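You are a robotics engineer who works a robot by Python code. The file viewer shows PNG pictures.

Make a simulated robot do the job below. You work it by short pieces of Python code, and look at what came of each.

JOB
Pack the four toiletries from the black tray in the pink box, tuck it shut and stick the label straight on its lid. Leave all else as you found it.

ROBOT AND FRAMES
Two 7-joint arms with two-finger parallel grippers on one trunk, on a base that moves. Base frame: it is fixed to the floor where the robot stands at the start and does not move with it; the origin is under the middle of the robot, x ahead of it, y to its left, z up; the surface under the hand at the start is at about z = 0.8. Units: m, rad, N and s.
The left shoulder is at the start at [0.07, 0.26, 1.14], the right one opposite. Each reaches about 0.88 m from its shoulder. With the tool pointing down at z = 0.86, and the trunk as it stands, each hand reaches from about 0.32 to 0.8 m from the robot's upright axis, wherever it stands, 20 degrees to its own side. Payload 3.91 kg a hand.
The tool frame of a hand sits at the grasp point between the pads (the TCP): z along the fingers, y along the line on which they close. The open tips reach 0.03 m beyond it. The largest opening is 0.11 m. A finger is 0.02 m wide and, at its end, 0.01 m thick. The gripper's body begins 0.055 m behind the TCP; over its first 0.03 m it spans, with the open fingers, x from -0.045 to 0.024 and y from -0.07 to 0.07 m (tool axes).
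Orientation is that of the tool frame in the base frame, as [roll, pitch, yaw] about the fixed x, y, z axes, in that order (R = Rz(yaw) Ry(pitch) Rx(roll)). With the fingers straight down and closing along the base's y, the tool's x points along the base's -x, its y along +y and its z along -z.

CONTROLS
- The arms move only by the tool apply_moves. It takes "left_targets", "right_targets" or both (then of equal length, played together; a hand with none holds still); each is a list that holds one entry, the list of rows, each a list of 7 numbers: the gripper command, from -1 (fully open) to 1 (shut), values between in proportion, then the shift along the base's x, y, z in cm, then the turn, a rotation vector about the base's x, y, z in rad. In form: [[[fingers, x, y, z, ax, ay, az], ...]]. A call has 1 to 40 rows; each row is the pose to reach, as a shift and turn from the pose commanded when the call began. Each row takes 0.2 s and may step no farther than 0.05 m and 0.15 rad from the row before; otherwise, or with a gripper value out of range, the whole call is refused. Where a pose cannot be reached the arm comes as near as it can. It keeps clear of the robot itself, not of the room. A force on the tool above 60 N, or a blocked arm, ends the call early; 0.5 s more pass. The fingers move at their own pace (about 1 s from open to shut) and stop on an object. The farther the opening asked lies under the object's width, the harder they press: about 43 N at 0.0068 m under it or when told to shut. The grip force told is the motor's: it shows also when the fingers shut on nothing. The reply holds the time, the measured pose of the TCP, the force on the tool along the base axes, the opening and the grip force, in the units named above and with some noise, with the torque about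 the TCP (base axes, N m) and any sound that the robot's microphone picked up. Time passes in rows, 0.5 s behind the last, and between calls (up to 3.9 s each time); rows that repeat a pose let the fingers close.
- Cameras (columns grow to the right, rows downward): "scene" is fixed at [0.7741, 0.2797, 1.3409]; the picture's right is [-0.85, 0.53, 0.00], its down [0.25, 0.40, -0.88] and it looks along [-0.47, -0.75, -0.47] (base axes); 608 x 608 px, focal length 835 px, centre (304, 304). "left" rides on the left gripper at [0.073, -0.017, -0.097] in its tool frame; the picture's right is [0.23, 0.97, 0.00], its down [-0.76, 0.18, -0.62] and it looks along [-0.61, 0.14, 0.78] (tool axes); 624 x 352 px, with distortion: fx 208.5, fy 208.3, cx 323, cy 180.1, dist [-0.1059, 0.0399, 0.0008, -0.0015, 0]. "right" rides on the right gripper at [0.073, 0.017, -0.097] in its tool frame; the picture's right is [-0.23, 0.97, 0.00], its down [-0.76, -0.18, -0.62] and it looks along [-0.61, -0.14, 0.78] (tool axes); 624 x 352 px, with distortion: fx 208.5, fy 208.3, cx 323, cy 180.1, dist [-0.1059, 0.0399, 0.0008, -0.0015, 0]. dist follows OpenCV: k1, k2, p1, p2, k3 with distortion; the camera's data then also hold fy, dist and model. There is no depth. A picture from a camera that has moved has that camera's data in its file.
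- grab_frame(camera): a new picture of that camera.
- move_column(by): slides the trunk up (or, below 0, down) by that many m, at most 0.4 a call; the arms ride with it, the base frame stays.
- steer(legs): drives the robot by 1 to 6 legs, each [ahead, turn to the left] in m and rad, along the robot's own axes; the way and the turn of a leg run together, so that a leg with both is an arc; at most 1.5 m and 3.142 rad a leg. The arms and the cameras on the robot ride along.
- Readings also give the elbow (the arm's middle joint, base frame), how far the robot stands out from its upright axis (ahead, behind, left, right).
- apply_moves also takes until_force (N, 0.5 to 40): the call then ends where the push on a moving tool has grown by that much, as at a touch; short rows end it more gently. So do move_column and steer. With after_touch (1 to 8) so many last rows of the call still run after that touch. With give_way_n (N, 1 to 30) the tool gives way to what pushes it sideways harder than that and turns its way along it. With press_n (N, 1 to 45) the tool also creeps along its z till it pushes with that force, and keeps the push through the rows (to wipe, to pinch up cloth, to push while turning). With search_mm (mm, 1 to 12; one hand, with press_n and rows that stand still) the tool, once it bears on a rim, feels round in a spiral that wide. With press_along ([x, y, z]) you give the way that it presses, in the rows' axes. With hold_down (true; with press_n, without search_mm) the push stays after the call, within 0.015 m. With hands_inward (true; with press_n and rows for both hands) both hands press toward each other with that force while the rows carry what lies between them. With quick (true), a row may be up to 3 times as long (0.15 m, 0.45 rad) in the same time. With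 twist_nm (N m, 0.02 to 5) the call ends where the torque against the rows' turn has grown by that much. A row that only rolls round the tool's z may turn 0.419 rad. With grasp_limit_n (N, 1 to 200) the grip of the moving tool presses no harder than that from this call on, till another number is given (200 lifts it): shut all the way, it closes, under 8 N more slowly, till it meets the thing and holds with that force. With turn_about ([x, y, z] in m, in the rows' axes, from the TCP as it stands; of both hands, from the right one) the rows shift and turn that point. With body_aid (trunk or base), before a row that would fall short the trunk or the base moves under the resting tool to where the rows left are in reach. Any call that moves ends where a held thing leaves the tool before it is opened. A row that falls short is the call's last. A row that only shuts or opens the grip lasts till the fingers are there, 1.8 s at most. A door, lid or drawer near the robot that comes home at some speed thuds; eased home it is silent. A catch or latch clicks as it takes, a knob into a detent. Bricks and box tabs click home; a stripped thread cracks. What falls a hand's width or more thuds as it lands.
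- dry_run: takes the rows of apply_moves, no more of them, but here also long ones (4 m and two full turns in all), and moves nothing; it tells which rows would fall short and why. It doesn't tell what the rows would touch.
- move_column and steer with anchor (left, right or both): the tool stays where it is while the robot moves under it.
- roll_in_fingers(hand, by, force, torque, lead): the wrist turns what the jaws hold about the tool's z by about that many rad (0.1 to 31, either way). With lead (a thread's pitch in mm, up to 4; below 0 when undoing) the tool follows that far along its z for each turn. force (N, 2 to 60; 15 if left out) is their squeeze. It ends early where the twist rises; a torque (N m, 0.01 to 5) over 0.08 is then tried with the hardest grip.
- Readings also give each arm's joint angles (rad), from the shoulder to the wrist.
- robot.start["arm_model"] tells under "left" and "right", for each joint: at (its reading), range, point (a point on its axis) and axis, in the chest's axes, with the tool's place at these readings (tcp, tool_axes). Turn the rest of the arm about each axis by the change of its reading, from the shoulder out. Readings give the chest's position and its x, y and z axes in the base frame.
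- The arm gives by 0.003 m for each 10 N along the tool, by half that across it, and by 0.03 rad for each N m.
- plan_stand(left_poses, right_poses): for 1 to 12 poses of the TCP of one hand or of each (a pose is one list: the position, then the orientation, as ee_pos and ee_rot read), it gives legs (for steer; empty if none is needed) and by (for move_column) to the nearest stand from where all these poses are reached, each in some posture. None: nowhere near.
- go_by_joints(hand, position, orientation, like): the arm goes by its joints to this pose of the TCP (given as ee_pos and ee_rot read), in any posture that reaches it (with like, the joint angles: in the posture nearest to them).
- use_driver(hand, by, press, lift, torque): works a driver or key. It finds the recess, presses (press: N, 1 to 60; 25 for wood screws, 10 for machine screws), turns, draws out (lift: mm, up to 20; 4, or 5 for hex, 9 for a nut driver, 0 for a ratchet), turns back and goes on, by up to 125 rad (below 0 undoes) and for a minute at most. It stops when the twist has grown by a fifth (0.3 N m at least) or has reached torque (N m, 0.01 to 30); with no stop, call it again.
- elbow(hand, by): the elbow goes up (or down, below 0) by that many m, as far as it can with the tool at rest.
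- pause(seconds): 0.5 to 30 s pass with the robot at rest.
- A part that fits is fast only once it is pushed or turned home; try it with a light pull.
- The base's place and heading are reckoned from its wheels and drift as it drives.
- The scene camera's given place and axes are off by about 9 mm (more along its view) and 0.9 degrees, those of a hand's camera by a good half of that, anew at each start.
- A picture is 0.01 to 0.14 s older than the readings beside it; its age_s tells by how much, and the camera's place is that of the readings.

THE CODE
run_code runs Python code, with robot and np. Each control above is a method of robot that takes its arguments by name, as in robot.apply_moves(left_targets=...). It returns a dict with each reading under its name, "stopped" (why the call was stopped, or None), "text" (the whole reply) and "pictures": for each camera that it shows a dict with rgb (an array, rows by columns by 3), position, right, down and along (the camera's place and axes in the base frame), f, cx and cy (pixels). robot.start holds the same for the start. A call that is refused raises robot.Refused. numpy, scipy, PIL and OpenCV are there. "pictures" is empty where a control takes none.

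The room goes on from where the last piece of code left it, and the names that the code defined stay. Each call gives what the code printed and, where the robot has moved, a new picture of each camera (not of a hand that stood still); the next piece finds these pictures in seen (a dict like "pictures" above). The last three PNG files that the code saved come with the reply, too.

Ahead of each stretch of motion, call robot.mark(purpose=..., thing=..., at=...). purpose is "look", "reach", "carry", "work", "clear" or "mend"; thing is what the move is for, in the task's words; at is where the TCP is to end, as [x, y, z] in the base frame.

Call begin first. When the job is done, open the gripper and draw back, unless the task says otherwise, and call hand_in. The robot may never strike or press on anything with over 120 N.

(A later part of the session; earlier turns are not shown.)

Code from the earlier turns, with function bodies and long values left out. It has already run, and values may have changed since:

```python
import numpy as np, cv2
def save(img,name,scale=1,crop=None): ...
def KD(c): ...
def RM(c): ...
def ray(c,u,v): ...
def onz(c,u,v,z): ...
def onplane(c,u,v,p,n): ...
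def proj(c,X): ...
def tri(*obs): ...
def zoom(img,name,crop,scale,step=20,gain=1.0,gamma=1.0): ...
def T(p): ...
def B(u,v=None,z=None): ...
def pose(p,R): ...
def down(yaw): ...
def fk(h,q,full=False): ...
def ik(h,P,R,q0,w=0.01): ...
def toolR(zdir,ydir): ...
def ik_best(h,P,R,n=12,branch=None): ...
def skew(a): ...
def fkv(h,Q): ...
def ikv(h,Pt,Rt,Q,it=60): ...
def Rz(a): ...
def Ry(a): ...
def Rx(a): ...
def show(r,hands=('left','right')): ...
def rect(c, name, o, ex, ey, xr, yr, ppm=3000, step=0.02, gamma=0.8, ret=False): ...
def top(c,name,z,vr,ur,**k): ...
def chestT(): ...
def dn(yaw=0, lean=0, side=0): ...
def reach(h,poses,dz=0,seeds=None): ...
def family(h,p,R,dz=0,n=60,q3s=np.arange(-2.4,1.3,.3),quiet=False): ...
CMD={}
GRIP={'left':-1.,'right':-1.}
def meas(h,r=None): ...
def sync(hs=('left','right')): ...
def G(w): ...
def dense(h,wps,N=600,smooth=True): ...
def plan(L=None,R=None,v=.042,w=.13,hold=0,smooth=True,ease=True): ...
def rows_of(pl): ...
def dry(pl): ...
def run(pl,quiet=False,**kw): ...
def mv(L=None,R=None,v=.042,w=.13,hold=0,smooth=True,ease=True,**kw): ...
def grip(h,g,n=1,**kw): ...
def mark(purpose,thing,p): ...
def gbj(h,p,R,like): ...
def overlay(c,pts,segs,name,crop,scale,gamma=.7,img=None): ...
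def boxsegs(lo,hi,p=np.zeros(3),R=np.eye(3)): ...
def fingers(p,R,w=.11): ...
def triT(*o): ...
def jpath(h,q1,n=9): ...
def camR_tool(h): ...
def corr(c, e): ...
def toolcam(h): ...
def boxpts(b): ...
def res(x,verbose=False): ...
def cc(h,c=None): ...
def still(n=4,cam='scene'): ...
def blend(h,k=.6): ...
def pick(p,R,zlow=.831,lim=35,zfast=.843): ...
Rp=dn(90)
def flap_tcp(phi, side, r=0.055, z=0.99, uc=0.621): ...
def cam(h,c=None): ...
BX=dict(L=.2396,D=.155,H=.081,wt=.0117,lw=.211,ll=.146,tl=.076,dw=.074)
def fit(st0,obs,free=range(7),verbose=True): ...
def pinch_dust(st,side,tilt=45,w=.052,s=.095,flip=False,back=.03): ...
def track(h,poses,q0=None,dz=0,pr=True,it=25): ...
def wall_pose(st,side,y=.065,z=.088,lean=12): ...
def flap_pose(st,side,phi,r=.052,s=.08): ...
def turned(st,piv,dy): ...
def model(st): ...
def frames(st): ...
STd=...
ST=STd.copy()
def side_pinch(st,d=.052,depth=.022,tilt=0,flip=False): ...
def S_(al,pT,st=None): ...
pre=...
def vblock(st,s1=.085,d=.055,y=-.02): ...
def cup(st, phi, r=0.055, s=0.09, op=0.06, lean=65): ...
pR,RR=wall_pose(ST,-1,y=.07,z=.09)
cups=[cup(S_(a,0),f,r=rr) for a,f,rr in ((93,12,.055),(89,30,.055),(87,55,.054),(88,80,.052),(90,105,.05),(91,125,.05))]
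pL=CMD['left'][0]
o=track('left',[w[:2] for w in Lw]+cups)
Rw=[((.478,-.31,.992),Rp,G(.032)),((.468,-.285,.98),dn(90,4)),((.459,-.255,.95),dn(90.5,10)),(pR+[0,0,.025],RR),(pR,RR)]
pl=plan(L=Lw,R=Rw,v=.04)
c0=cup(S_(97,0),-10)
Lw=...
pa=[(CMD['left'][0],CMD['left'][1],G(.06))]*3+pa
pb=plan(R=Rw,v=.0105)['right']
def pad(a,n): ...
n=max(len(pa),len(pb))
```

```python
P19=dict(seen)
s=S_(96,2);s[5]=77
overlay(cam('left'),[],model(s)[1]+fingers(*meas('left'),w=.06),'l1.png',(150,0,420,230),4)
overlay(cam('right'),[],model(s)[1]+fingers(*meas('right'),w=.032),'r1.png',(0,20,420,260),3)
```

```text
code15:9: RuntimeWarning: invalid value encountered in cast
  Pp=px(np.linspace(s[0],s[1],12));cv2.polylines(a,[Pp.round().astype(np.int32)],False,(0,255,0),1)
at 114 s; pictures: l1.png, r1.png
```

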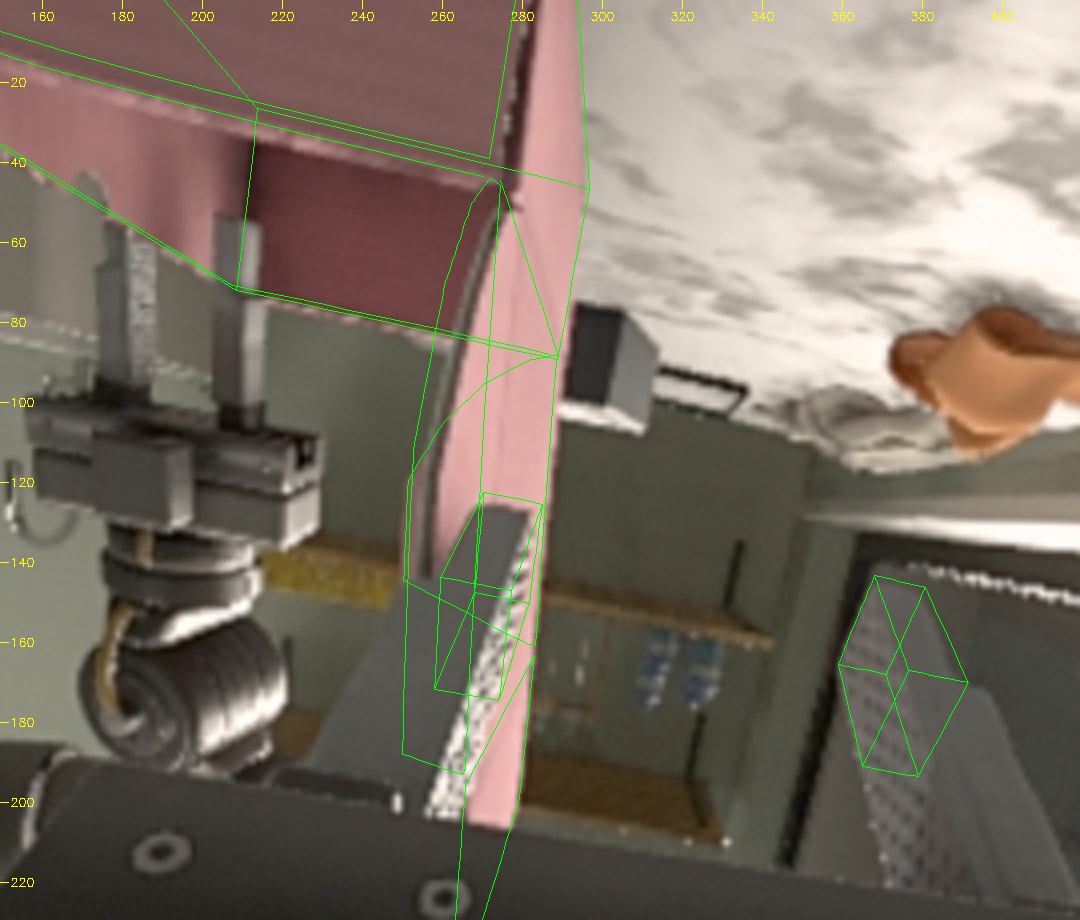

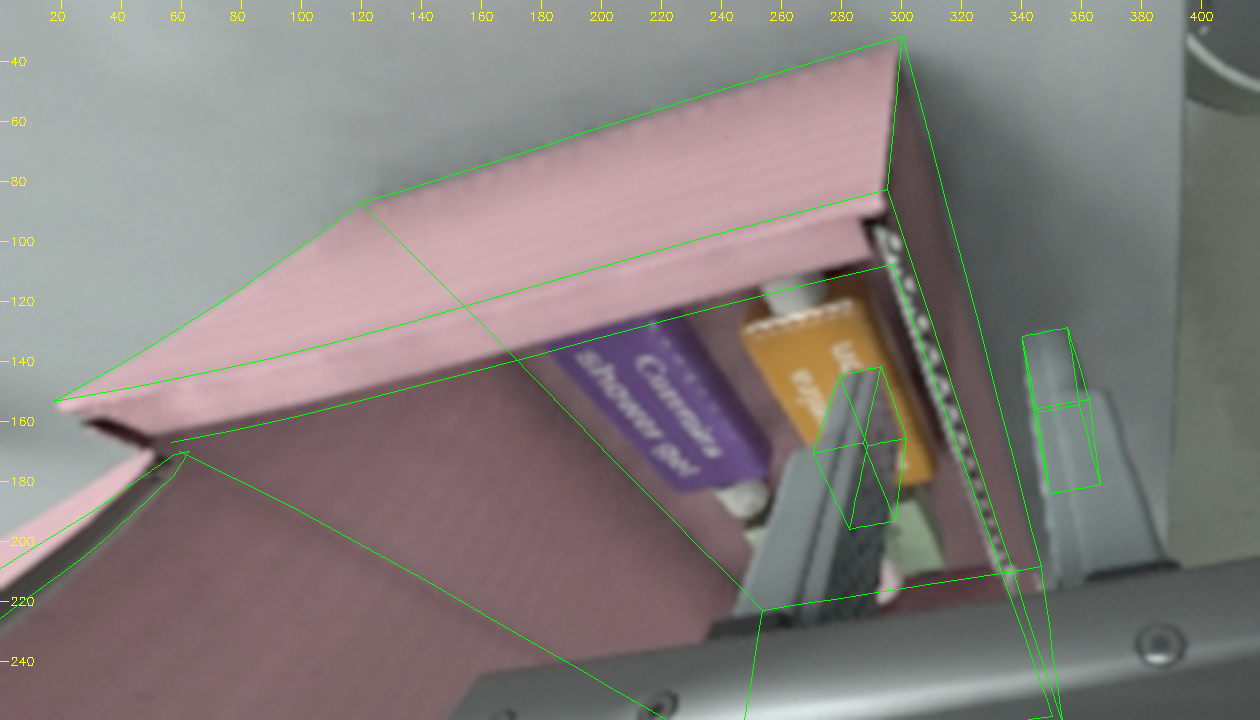

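```python
mark('work','front wall of the pink box, to hold it',pR)
r=grip('right',1.,4,grasp_limit_n=40,quiet=True)
cups=[cup(S_(a,0),f,r=rr,op=.08)+(G(.08),) for a,f,rr in ((93,12,.055),(89,30,.055),(87,55,.054),(88,80,.052),(90,105,.05),(92,125,.05))]
mark('work','left dust flap of the pink box',cups[-1][0])
r=mv(L=cups,v=.011,hold=2)
print([l for l in r['text'].split('\n') if 'mean' in l]);show(r,('right',))
```

```text
t 118.3 stopped: None
  left T [ 0.6105 -0.0634  0.9758] rot [3.133, 1.136, 1.223] F [-0.8  2.2  0.8] tq [0.01, -0.01, -0.11] open 0.0807 gf 0.6 q [ 1.34  0.5  -1.75  1.21 -0.47  0.84  0.85]
  > left joints allow a turn about the tool's z of: [4.538, -2.793]
   err left [0.  1.7 0.8] 0.004
['left_mean force: [0.33, 2.07, 0.63]', 'right_mean force: [-0.56, -1.59, 0.21]']
t 118.3 stopped: None
  right T [ 0.456  -0.2453  0.8909] rot [-3.136, 0.209, -1.914] F [-0.1 -1.1 -0.6] tq [-0.22, -0.01, -0.2] open 0.0026 gf 42.7 q [ 1.48  0.28 -1.95  2.01 -1.03 -0.31  1.84]
  > left joints allow a turn about the tool's z of: [4.538, -2.793]
at 118 s; pictures: scene, right, left
```

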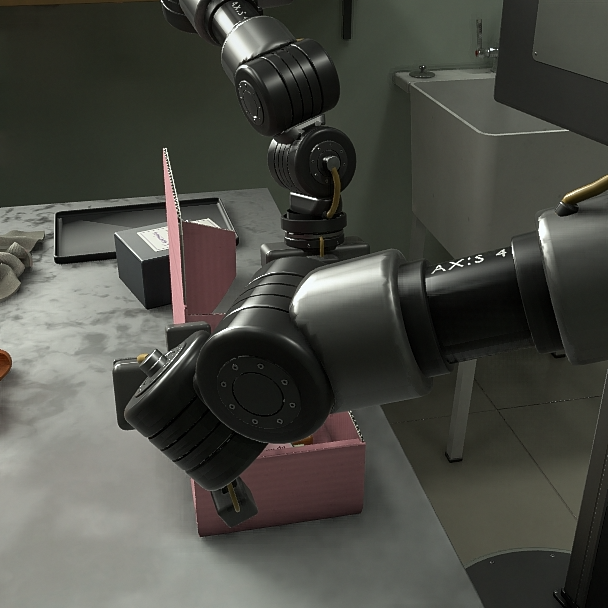

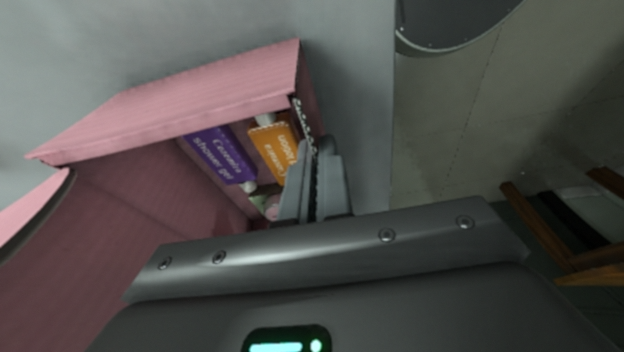

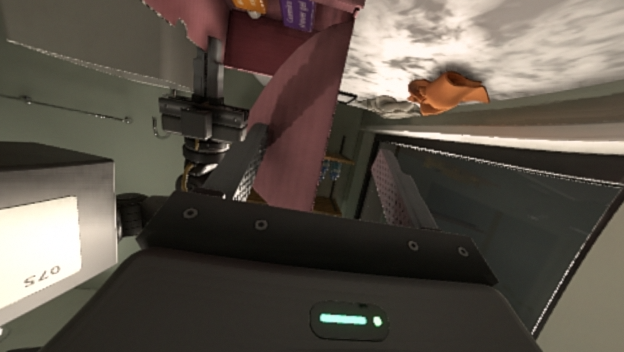

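```python
P20=dict(seen)
s=S_(90,2);s[5]=77;s[4]=124
overlay(cam('left'),[],model(s)[1]+fingers(*meas('left'),w=.08),'l1.png',(200,0,440,230),4)
overlay(cam('scene'),[],model(s)[1],'s1.png',(130,130,300,360),4)
```

```text
at 118 s; pictures: l1.png, s1.png
```

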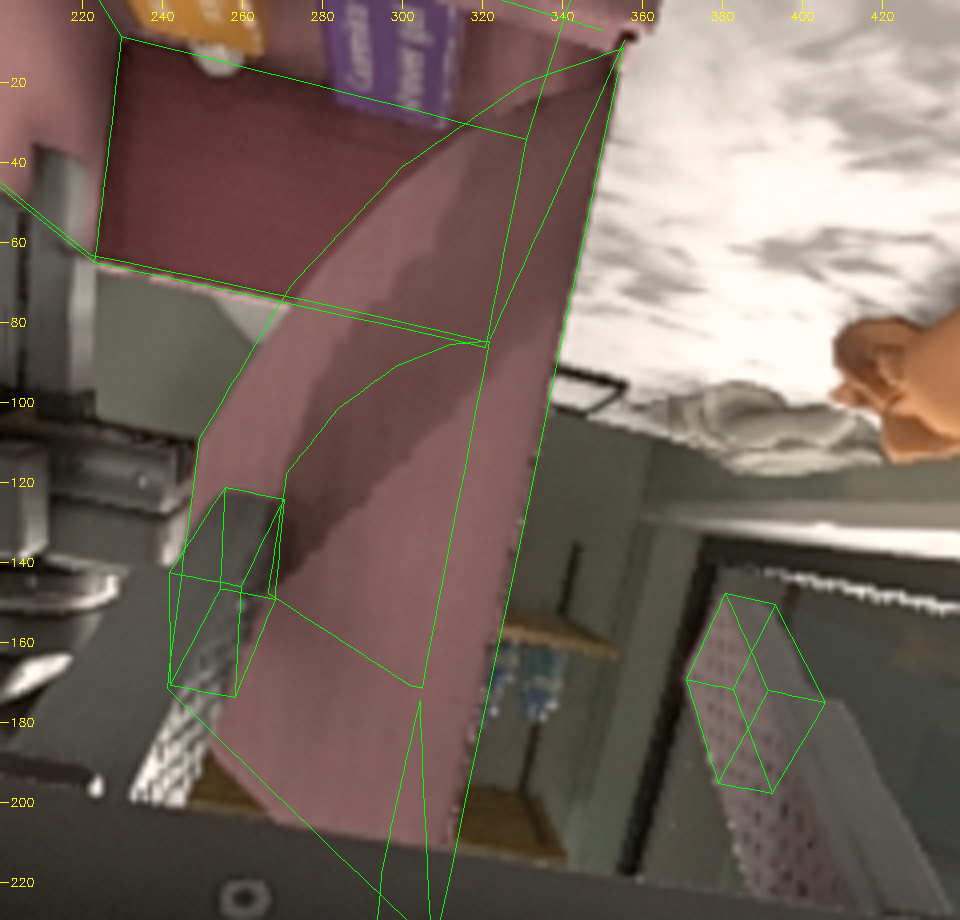

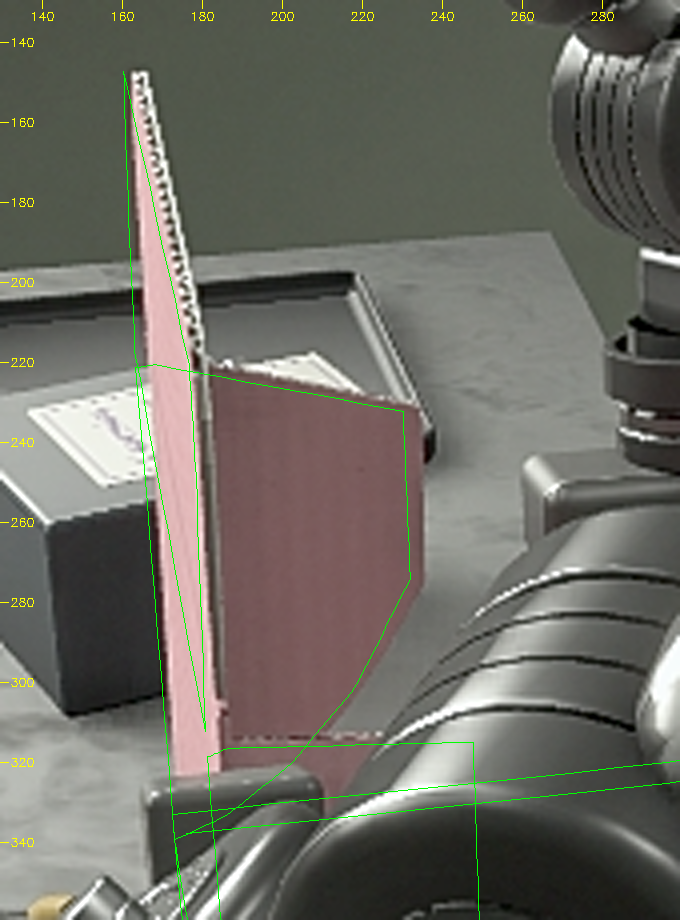

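```python
p,Rc_=CMD['left'];blend('left',.5);p=CMD['left'][0]
pc=np.array([.600,-.0755,p[2]])
mark('work','left dust flap of the pink box',pc)
r=run({'left':[(p+(pc-p)*k,Rc_,g) for k,g in ((.4,G(.08)),(.75,G(.024)),(1,G(.024)),(1,G(.024)),(1,G(.024)),(1,G(.024)),(1,G(.024)))]})
print([l for l in r['text'].split('\n') if 'mean' in l])
```

```text
t 119.8 stopped: None
  left T [ 0.6016 -0.0743  0.9766] rot [3.132, 1.135, 1.229] F [0.2 1.9 2.1] tq [-0.04, -0.02, -0.04] open 0.0243 gf 1.8 q [ 1.33  0.52 -1.73  1.27 -0.47  0.78  0.86]
  > left joints allow a turn about the tool's z of: [4.538, -2.618]
   err left [1.6 1.2 1.2] 0.007
['left_mean force: [1.26, 1.43, 1.56]', 'right_mean force: [-0.74, -1.55, 0.46]']
at 120 s; pictures: scene, left
```

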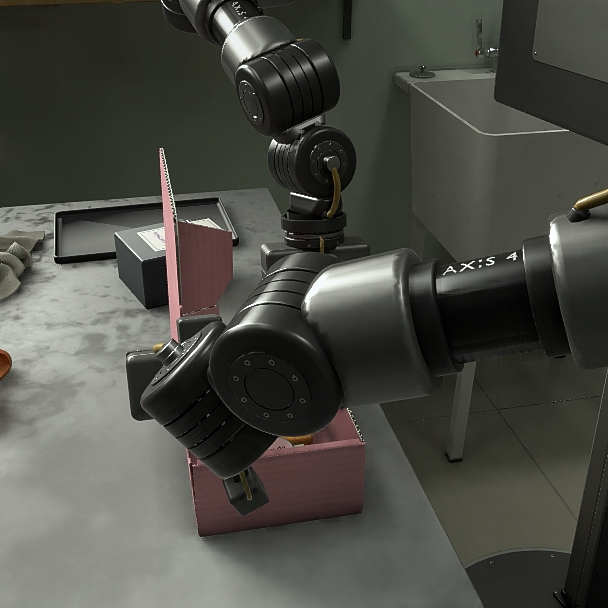

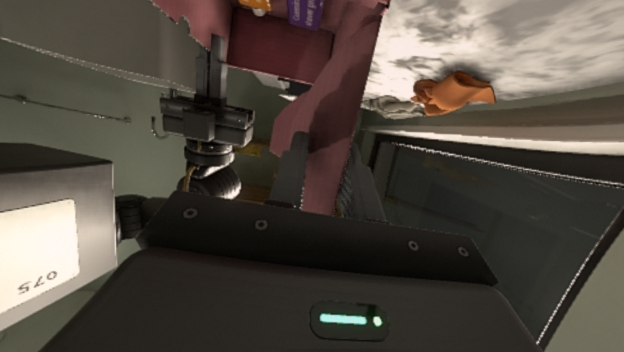

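```python
P21=dict(seen)
pp,Rpp=side_pinch(S_(91,2),depth=-.014,flip=True);print(pp)
Lw=[((.597,-.055,.978),Rc_,G(.065)),((.598,-.018,.99),dn(-90,68)),((.606,-.016,1.05),dn(-90,82),G(.034)),(pp,Rpp)]
mark('reach','tuck flap of the pink box',side_pinch(S_(91,2),flip=True)[0])
r=mv(L=Lw,v=.022);blend('left',.5)
```

```text
[ 0.6105 -0.0267  1.078 ]
t 122.1 stopped: None
  left T [ 0.6127 -0.025   1.0782] rot [1.533, 1.556, -0.38] F [0.1 0.4 0.4] tq [-0.01, 0.08, 0.02] open 0.0337 gf 0.1 q [ 1.22  0.6  -1.43  1.18 -0.41  1.15  0.93]
  > left joints allow a turn about the tool's z of: [5.236, -2.793]
   err left [2.2 1.6 0.2] 0.005
at 122 s; pictures: scene, left
```

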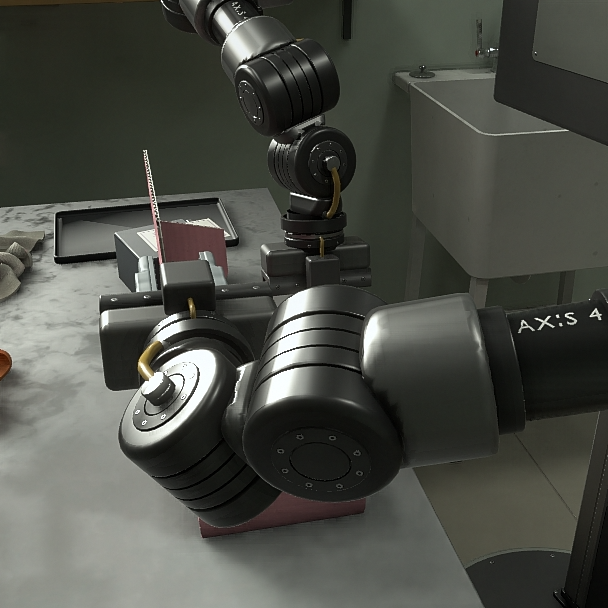

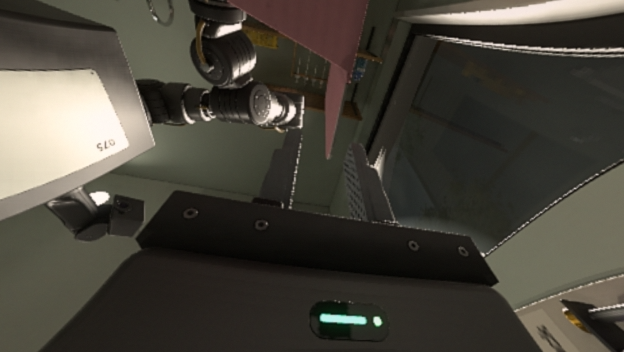

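```python
P22=dict(seen);P22['right']=robot.grab_frame(camera='right')['pictures']['right']
s=S_(94,2);s[5]=77;s[4]=86
overlay(cam('left',P22['left']),[],model(s)[1]+fingers(*meas('left'),w=.034),'l1.png',(220,0,420,200),5)
overlay(cam('scene',P22['scene']),[],model(s)[1],'s1.png',(120,130,260,310),6)
overlay(cam('right',P22['right']),[],model(s)[1],'r1.png',(0,100,320,352),4)
```

```text
at 122 s; pictures: l1.png, s1.png, r1.png
```

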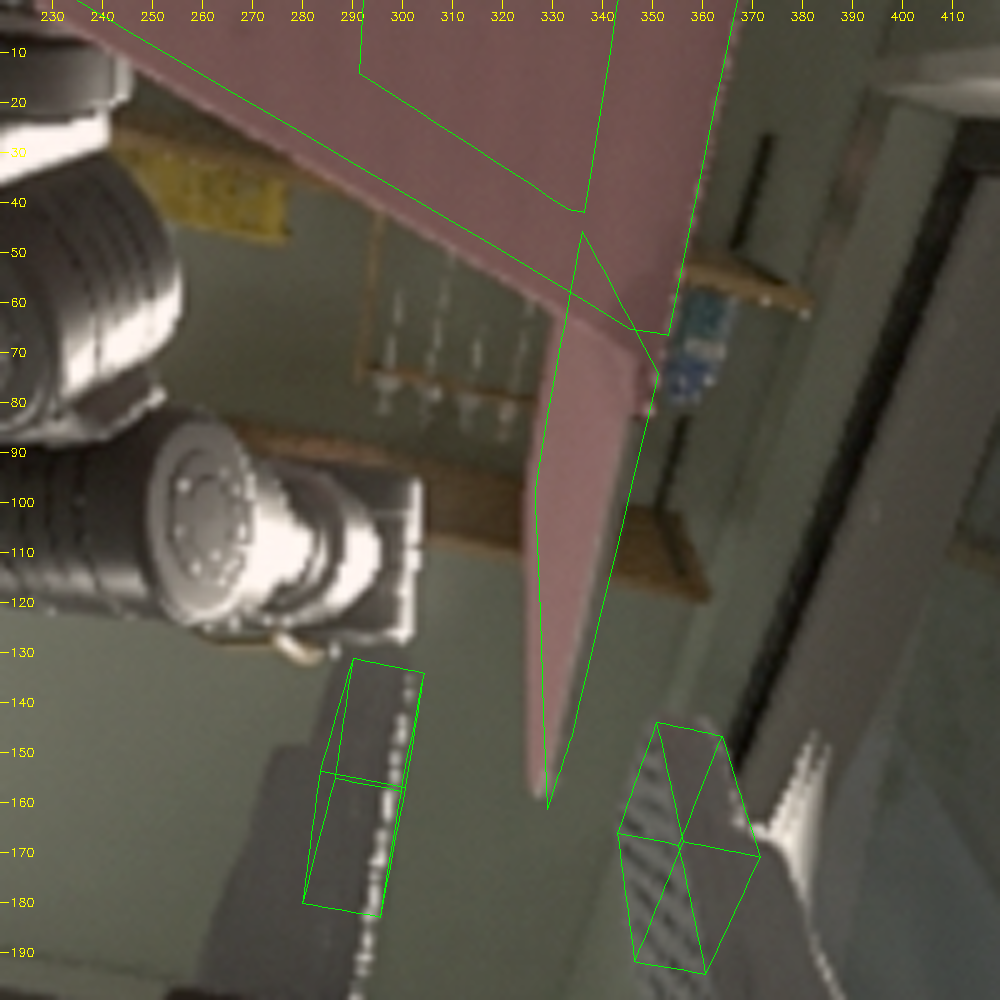

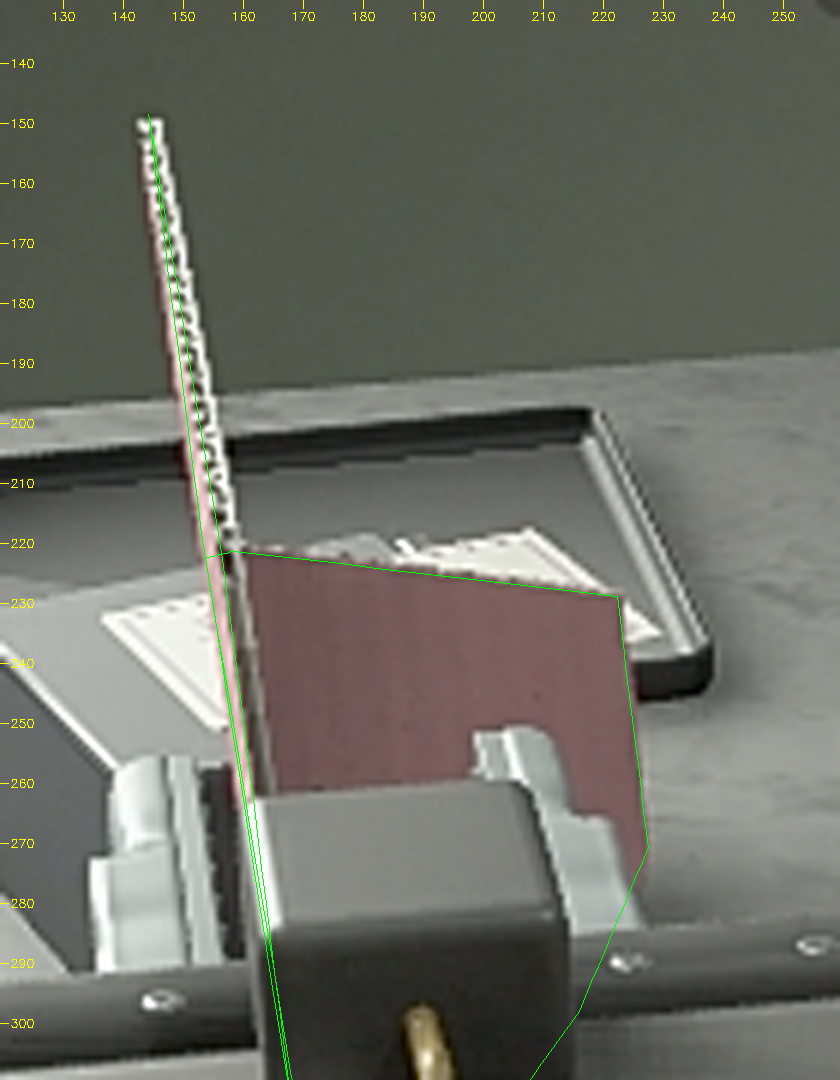

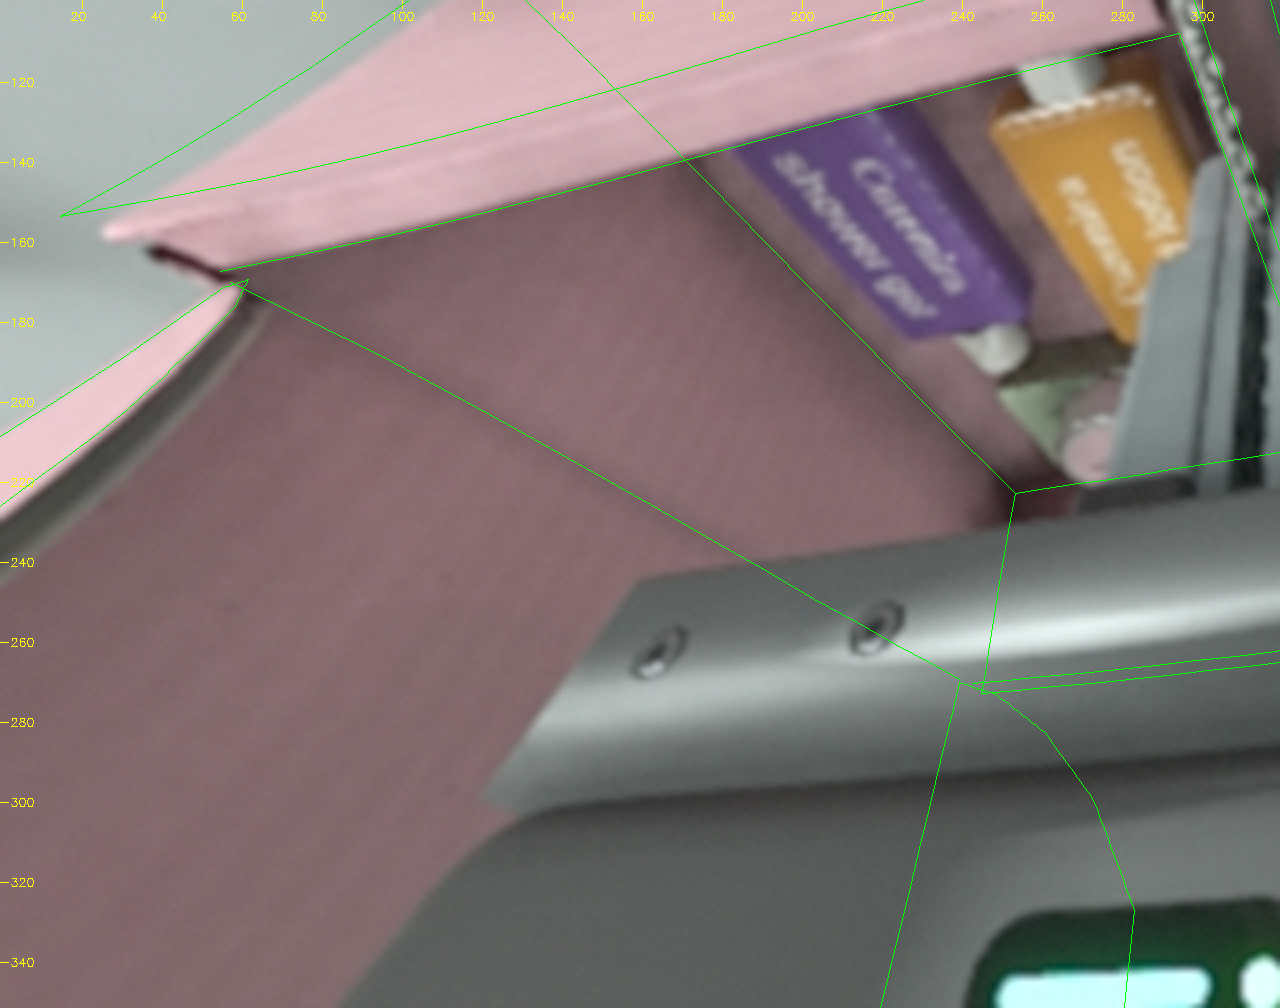

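```python
BX.update(ll=.1475,tl=.073,hz=.0825,hs=.001)
def frames(st):
    u,v,yaw,al,pL,pR,pT=st[:7];Rb=Rz(np.radians(yaw));o=np.array([u,v,.8]);a=np.radians(al)
    hinge=np.array([BX['D']/2-.0015+BX['hs'],0,BX['hz']]);es=np.array([-np.cos(a),0,np.sin(a)]);en=np.array([-np.sin(a),0,-np.cos(a)]);ev=np.array([0,1.,0])
    W=lambda p:Rb@np.array(p,float)+o
    lid=lambda s,y,n=0:W(hinge+s*es+y*ev+n*en)
    def dust(side,w,s,n=0,phi=None):
        f=np.radians(phi if phi is not None else (pL if side>0 else pR));return lid(s,side*(BX['lw']/2+w*np.cos(f)+n*np.sin(f)),w*np.sin(f)-n*np.cos(f))
    def tuck(d,y,n=0,phi=None):
        f=np.radians(pT if phi is None else phi);return lid(BX['ll']+d*np.cos(f)+n*np.sin(f),y,d*np.sin(f)-n*np.cos(f))
    return W,lid,dust,tuck
ST[:]=[.5315,-.1745,.5,93.5,86,78,2]
ST=fit(ST,[(cam('left',P22['left']),dict(tL=(327,159),tR=(325.3,98),lidL=(348.5,81))),(cam('scene',P22['scene']),dict(tR=(144.5,149.5),tL=(158,221),dRu=(222.5,228.5)))],free=[3,5,6])
pp,Rpp=side_pinch(ST,d=.05,depth=.022,flip=True);print(pp)
mark('reach','tuck flap of the pink box',pp)
r=mv(L=[(pp,Rpp,G(.034))],v=.014,quiet=True)
r=grip('left',1.,4,grasp_limit_n=40)
```

```text
{'tL': [0.3, 3.5], 'tR': [0.3, -0.1], 'lidL': [0.5, -0.9]}
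{'tR': [0.9, -1.8], 'tL': [-0.0, 0.8], 'dRu': [1.4, -1.1]}
u,v,yaw,alpha,phiL,phiR,phiT [ 0.5315 -0.1745  0.5    94.4253 86.     79.212   2.8771]
[ 0.6203 -0.0617  1.0795]
t 124.7 stopped: None
  left T [ 0.6197 -0.0638  1.0791] rot [-1.519, 1.541, 2.853] F [-0.1  0.1  1.1] tq [0.03, 0.04, -0.01] open 0.002 gf 43.6 q [ 1.2   0.54 -1.39  1.2  -0.42  1.06  0.98]
  > left joints allow a turn about the tool's z of: [5.236, -2.793]
   err left [-0.5 -2.  -0.4] 0.004
at 125 s; pictures: scene, left
```

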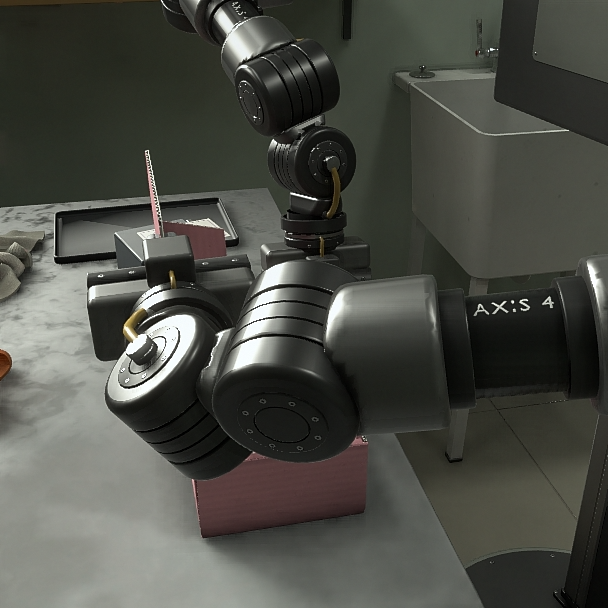

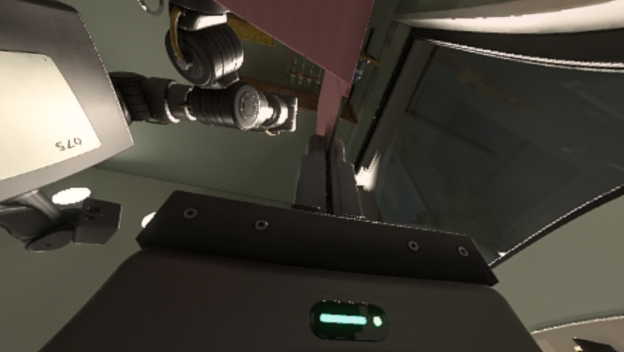

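```python
SP0=side_pinch(ST,d=.05,depth=.022,flip=True);C0=CMD['left']
REL=(SP0[1].T@(C0[0]-SP0[0]),SP0[1].T@C0[1])
def held(al,pT,st=None):
    p,R=side_pinch(S_(al,pT,st),d=.05,depth=.022,flip=True);return p+R@REL[0],R@REL[1]
Lw=[held(a,f) for a,f in zip(np.linspace(94.4,88,9)[1:],np.linspace(2.9,92,9)[1:])]
mark('work','tuck flap of the pink box',Lw[-1][0])
r=mv(L=Lw,v=.01,w=.11,hold=2,until_force=15)
show(r,('right',));print([l for l in r['text'].split('\n') if 'mean' in l])
```

```text
t 129.6 stopped: None
  left T [ 0.5517 -0.0649  1.0292] rot [1.566, -0.072, -0.338] F [-0.  -4.3  2.9] tq [0.02, 0.02, 0.05] open 0.002 gf 43.1 q [ 1.22  0.67 -1.78  1.44  0.15  0.97 -0.46]
  > left joints allow a turn about the tool's z of: [3.142, -4.363]
   err left [-0.8 -2.6  2.8] 0.005
t 129.6 stopped: None
  right T [ 0.4567 -0.2451  0.8911] rot [-3.135, 0.206, -1.908] F [1.5 4.  0.3] tq [-0.22, -0.03, -0.05] open 0.0026 gf 43.3 q [ 1.48  0.27 -1.96  2.01 -1.03 -0.31  1.84]
  > left joints allow a turn about the tool's z of: [3.142, -4.363]
['left_mean force: [-1.89, -3.47, 3.22]', 'right_mean force: [3.32, 2.72, 0.21]']
at 130 s; pictures: scene, left
```

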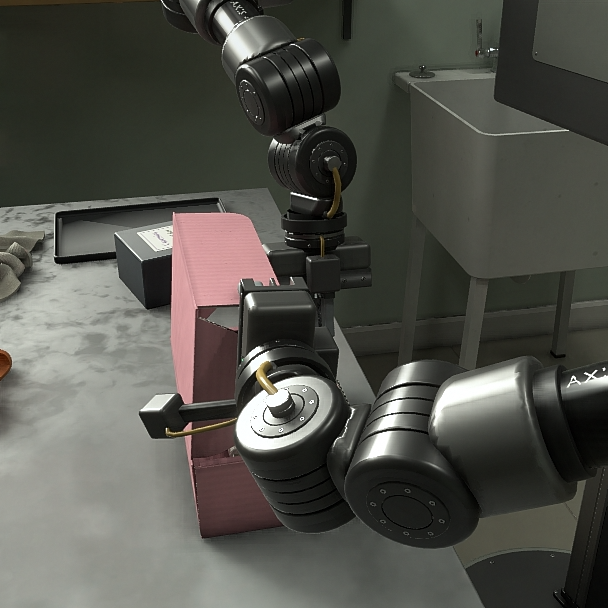

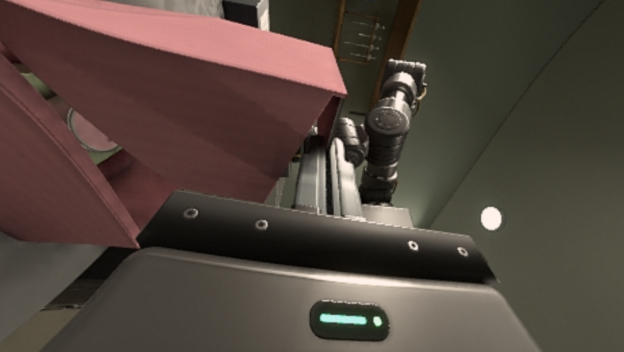

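```python
P23=dict(seen)
s=S_(88,92)
overlay(cam('left'),[],model(s)[1]+fingers(*meas('left'),w=.003),'l1.png',(0,0,400,260),3,gamma=.6)
overlay(cam('scene'),[],model(s)[1],'s1.png',(150,190,330,480),4,gamma=.7)
zoom(seen['left']['rgb'],'l2.png',(260,60,380,220),7,step=10,gamma=.55)
```

```text
at 130 s; pictures: l1.png, s1.png, l2.png
```

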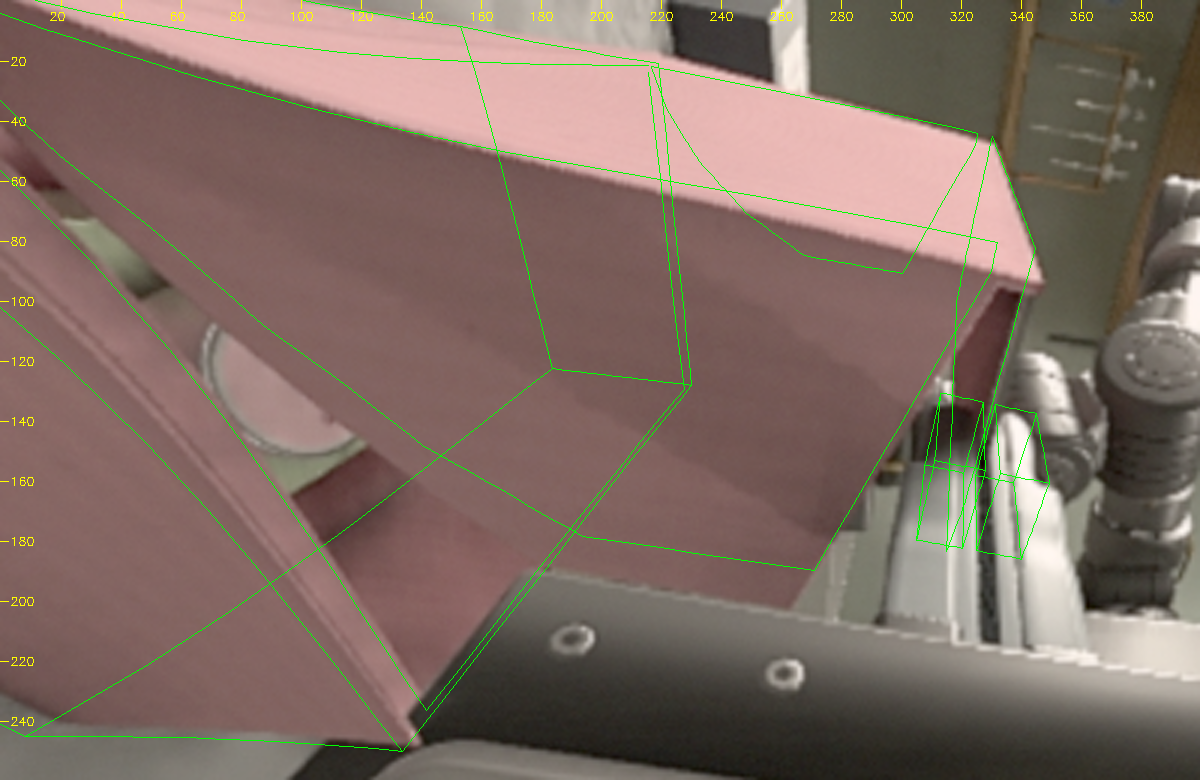

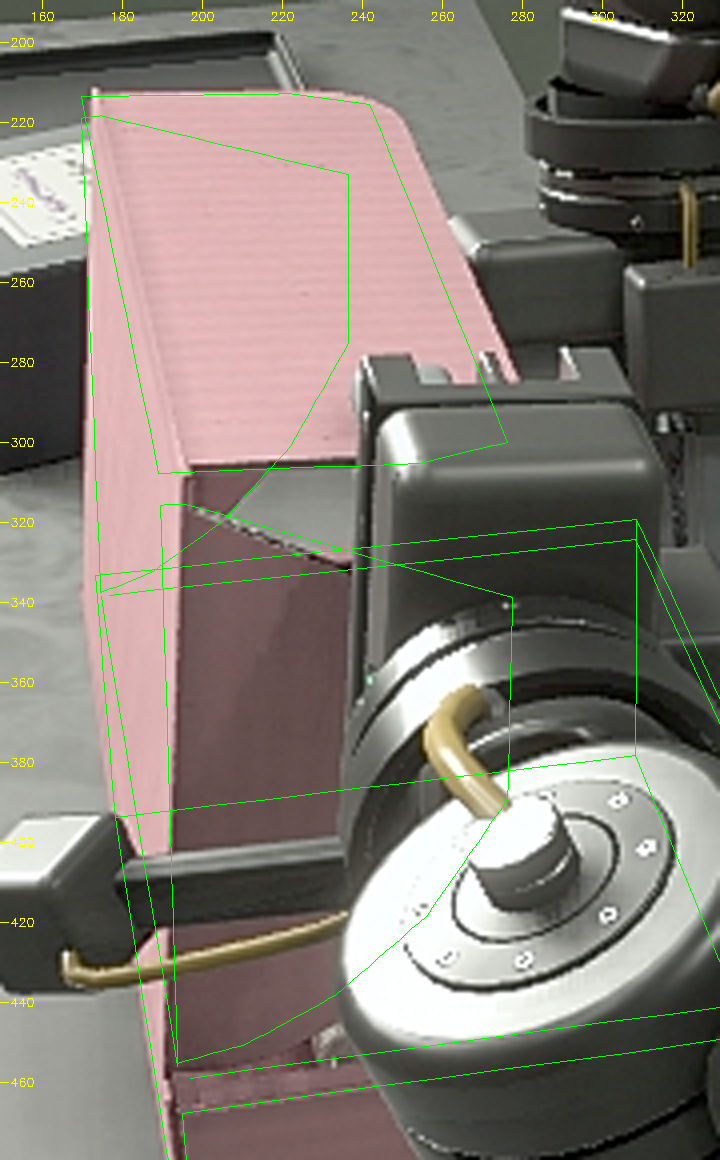

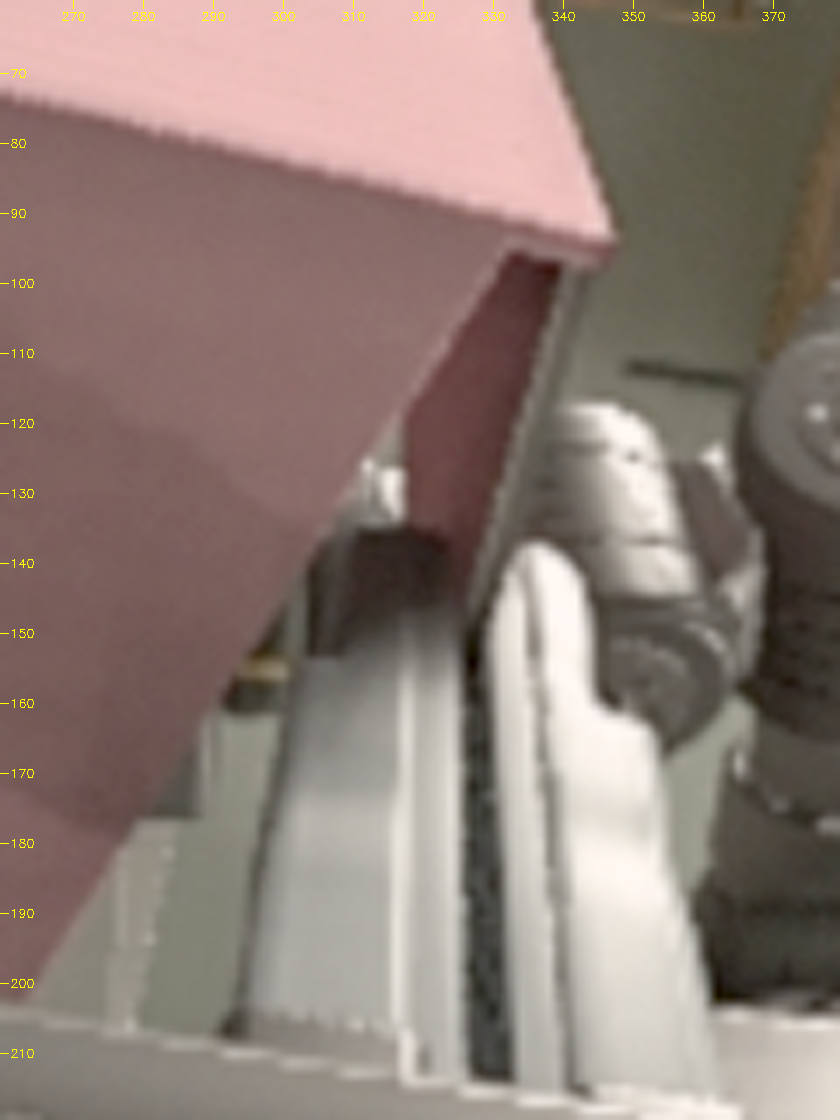

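```python
def guide(st,phi,w=.052,s=.09,lean=40,off=0):
    W,lid,dust,tuck=frames(st);c=dust(-1,w,s,.0017+off,phi);R=dn(90+st[2],lean);return c+R@np.array([.01,0,-.03]),R
p,RR=CMD['right']
g0=guide(S_(86.5,92),78,off=.018);g1=guide(S_(86.5,92),92);print(g0[0],g1[0])
Rw=[(p+[-.010,-.012,.028],RR,G(.032)),((.446,-.30,.945),dn(90,22),G(.032)),((.47,-.348,.968),dn(90,34),1.),(g0[0]+[-.012,-.008,0],g0[1]),g1]
pb=[(p,RR,G(.032))]*2+[(p+[-.004,0,0],RR,G(.032))]
CMDs=CMD['right'];CMD['right']=(pb[-1][0],RR);GRIP['right']=G(.032);pb+=plan(R=Rw,v=.02)['right'];CMD['right']=CMDs
dry({'right':pb})
mark('reach','right dust flap of the pink box',g1[0])
r=run({'right':pb});show(r,('left',));blend('right',.5)
```

```text
[ 0.5577 -0.3368  0.986 ] [ 0.5522 -0.3067  0.9857]
dry 18 rows: every row is in reach
t 134.9 stopped: None
  right T [ 0.5526 -0.3052  0.9867] rot [3.14, 0.695, -1.912] F [-0.9 -0.3  0.9] tq [-0.03, 0.04, 0.0] open 0.0 gf 30.9 q [ 1.48  0.81 -1.77  2.   -0.68  0.    1.31]
  > right joints allow a turn about the tool's z of: [1.745, -4.363]
   err right [0.4 1.4 1. ] 0.004
t 134.9 stopped: None
  left T [ 0.5518 -0.0643  1.029 ] rot [1.566, -0.072, -0.339] F [-0.1 -0.9  4.4] tq [-0.09, 0.01, -0.03] open 0.002 gf 42.6 q [ 1.22  0.67 -1.78  1.44  0.15  0.97 -0.46]
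  > right joints allow a turn about the tool's z of: [1.745, -4.363]
at 135 s; pictures: scene, right
```

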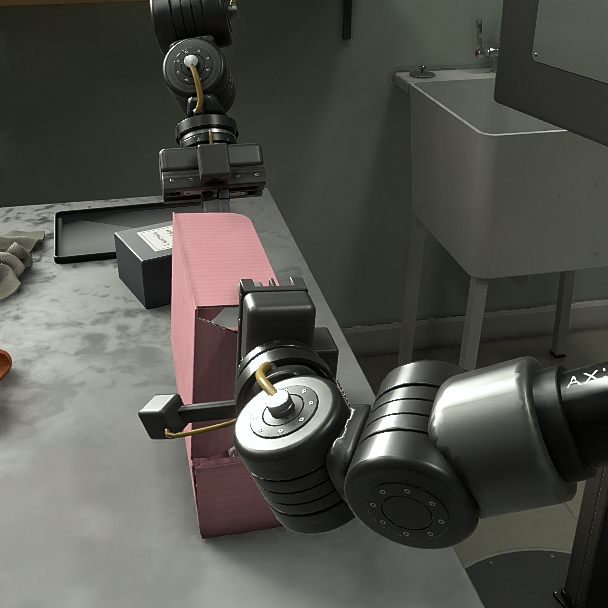

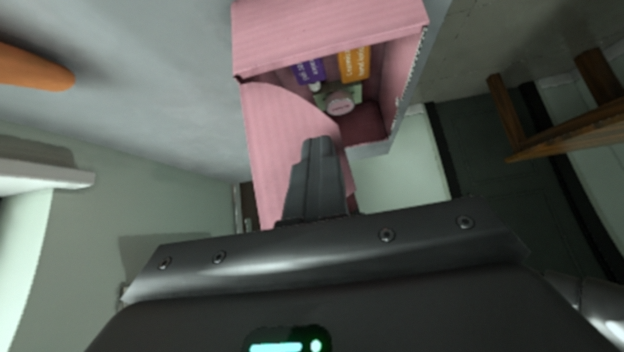

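```python
P24=dict(seen)
s=S_(86.5,92);s[5]=92
overlay(cam('right'),[],model(s)[1]+fingers(*meas('right'),w=.0),'r1.png',(210,0,450,235),5,gamma=.9)
```

```text
at 135 s; pictures: r1.png
```

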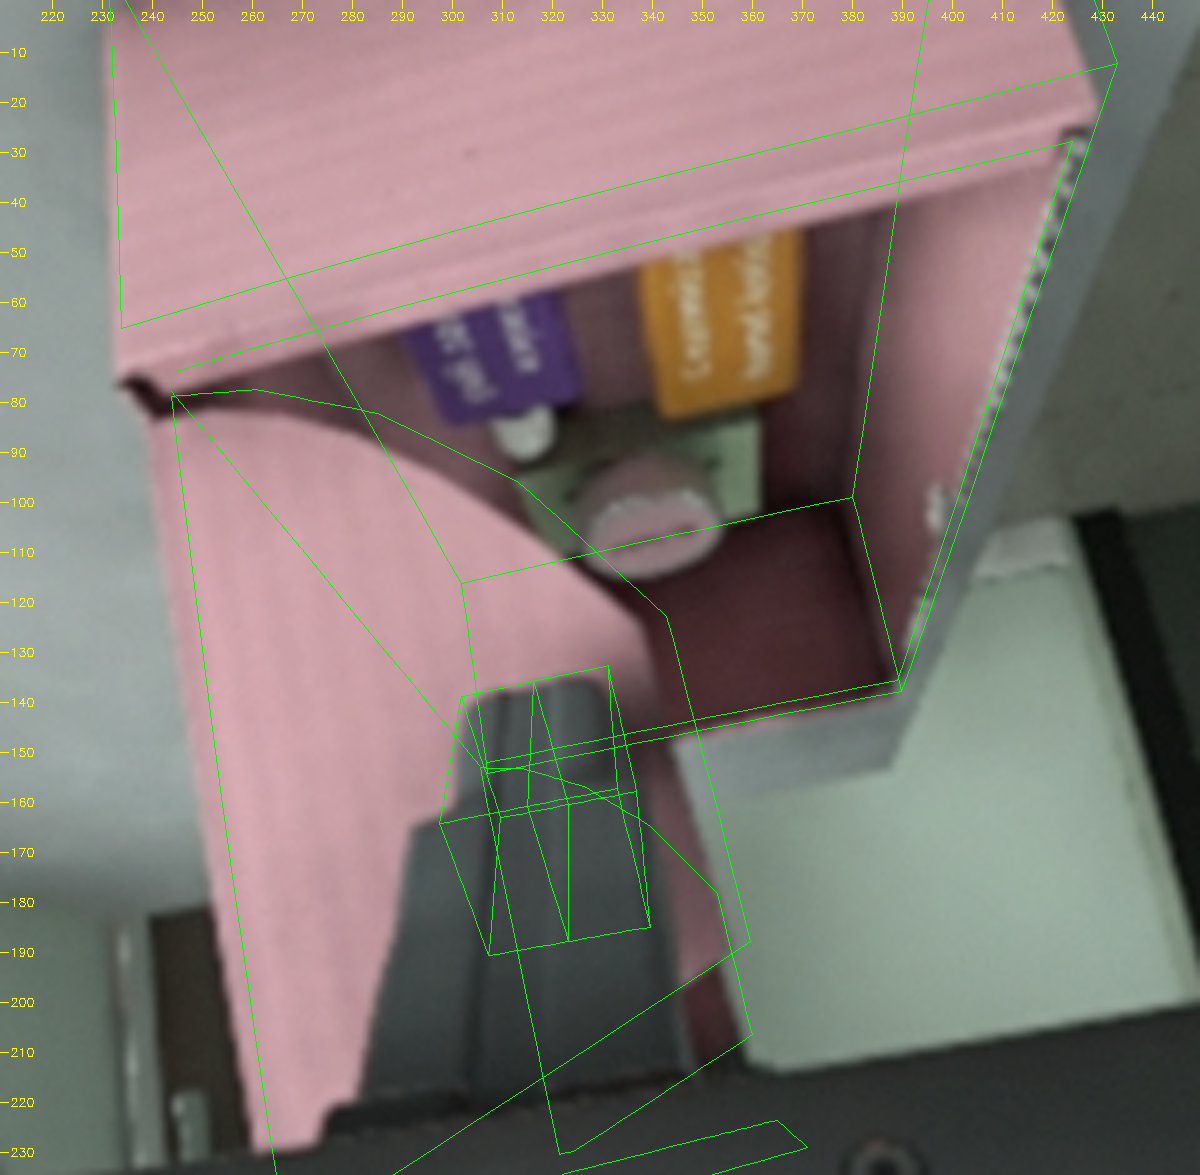

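```python
als=np.linspace(88,56,7)[1:]
Lw=[held(a,92) for a in als];Rw=[guide(S_(a-.5,92),97,w=.05) for a in als]
mark('work','lid of the pink box, dust flaps going in',Lw[-1][0])
r=mv(L=Lw,R=Rw,v=.008,hold=2,until_force=8)
print([l for l in r['text'].split('\n') if 'mean' in l])
```

```text
t 137.9 stopped: stopped in row 9 (left hand): the force on the tool changed by as much as was asked; the commanded pose now lies on the row's line, as far along as the tool got
  left T [ 0.5092 -0.0636  1.0037] rot [1.568, -0.417, -0.333] F [ 0.8 -0.5  1.8] tq [0.05, 0.04, 0.08] open 0.002 gf 43.2 q [ 1.21  0.73 -1.9   1.56  0.24  0.9  -0.84]
  right T [ 0.5316 -0.3033  0.9644] rot [3.138, 0.696, -1.914] F [ 0.5 -0.4 -0.8] tq [0.01, 0.02, 0.0] open 0.0 gf 30.5 q [ 1.43  0.81 -1.78  2.05 -0.65 -0.08  1.3 ]
  > left joints allow a turn about the tool's z of: [2.443, -4.712]
  > right joints allow a turn about the tool's z of: [1.745, -4.363]
  > stopped in row 9 (left hand): the force on the tool changed by as much as was asked; the commanded pose now lies on the row's line, as far along as the tool got
   err left [0. 0. 0.] 0.0
   err right [0. 0. 0.] 0.0
[]
at 138 s; pictures: scene, right, left
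```

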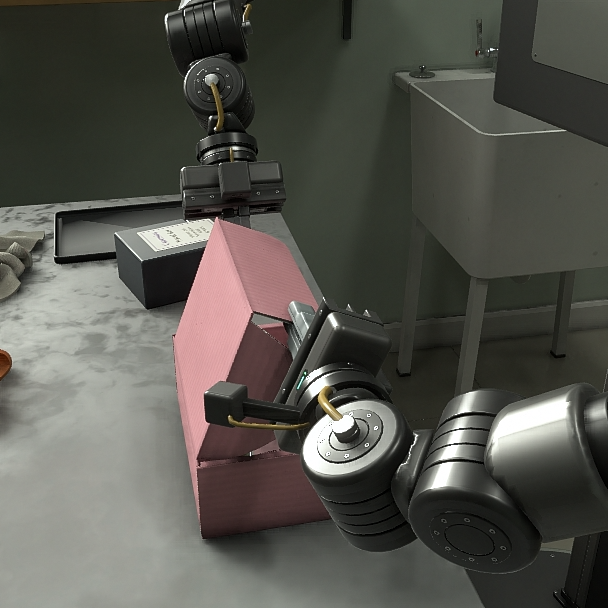

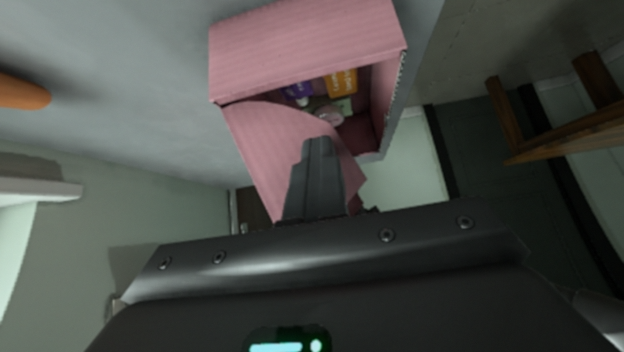

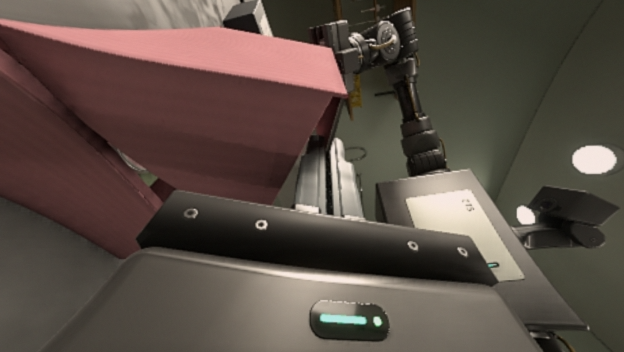

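```python
P25=dict(seen)
zoom(seen['scene']['rgb'],'s1.png',(180,410,310,490),9,step=10,gamma=.6)
zoom(seen['left']['rgb'],'l1.png',(0,10,200,230),5,step=10,gamma=.55)
zoom(seen['right']['rgb'],'r1.png',(200,60,330,150),9,step=10,gamma=1.)
```

```text
at 138 s; pictures: s1.png, l1.png, r1.png
```

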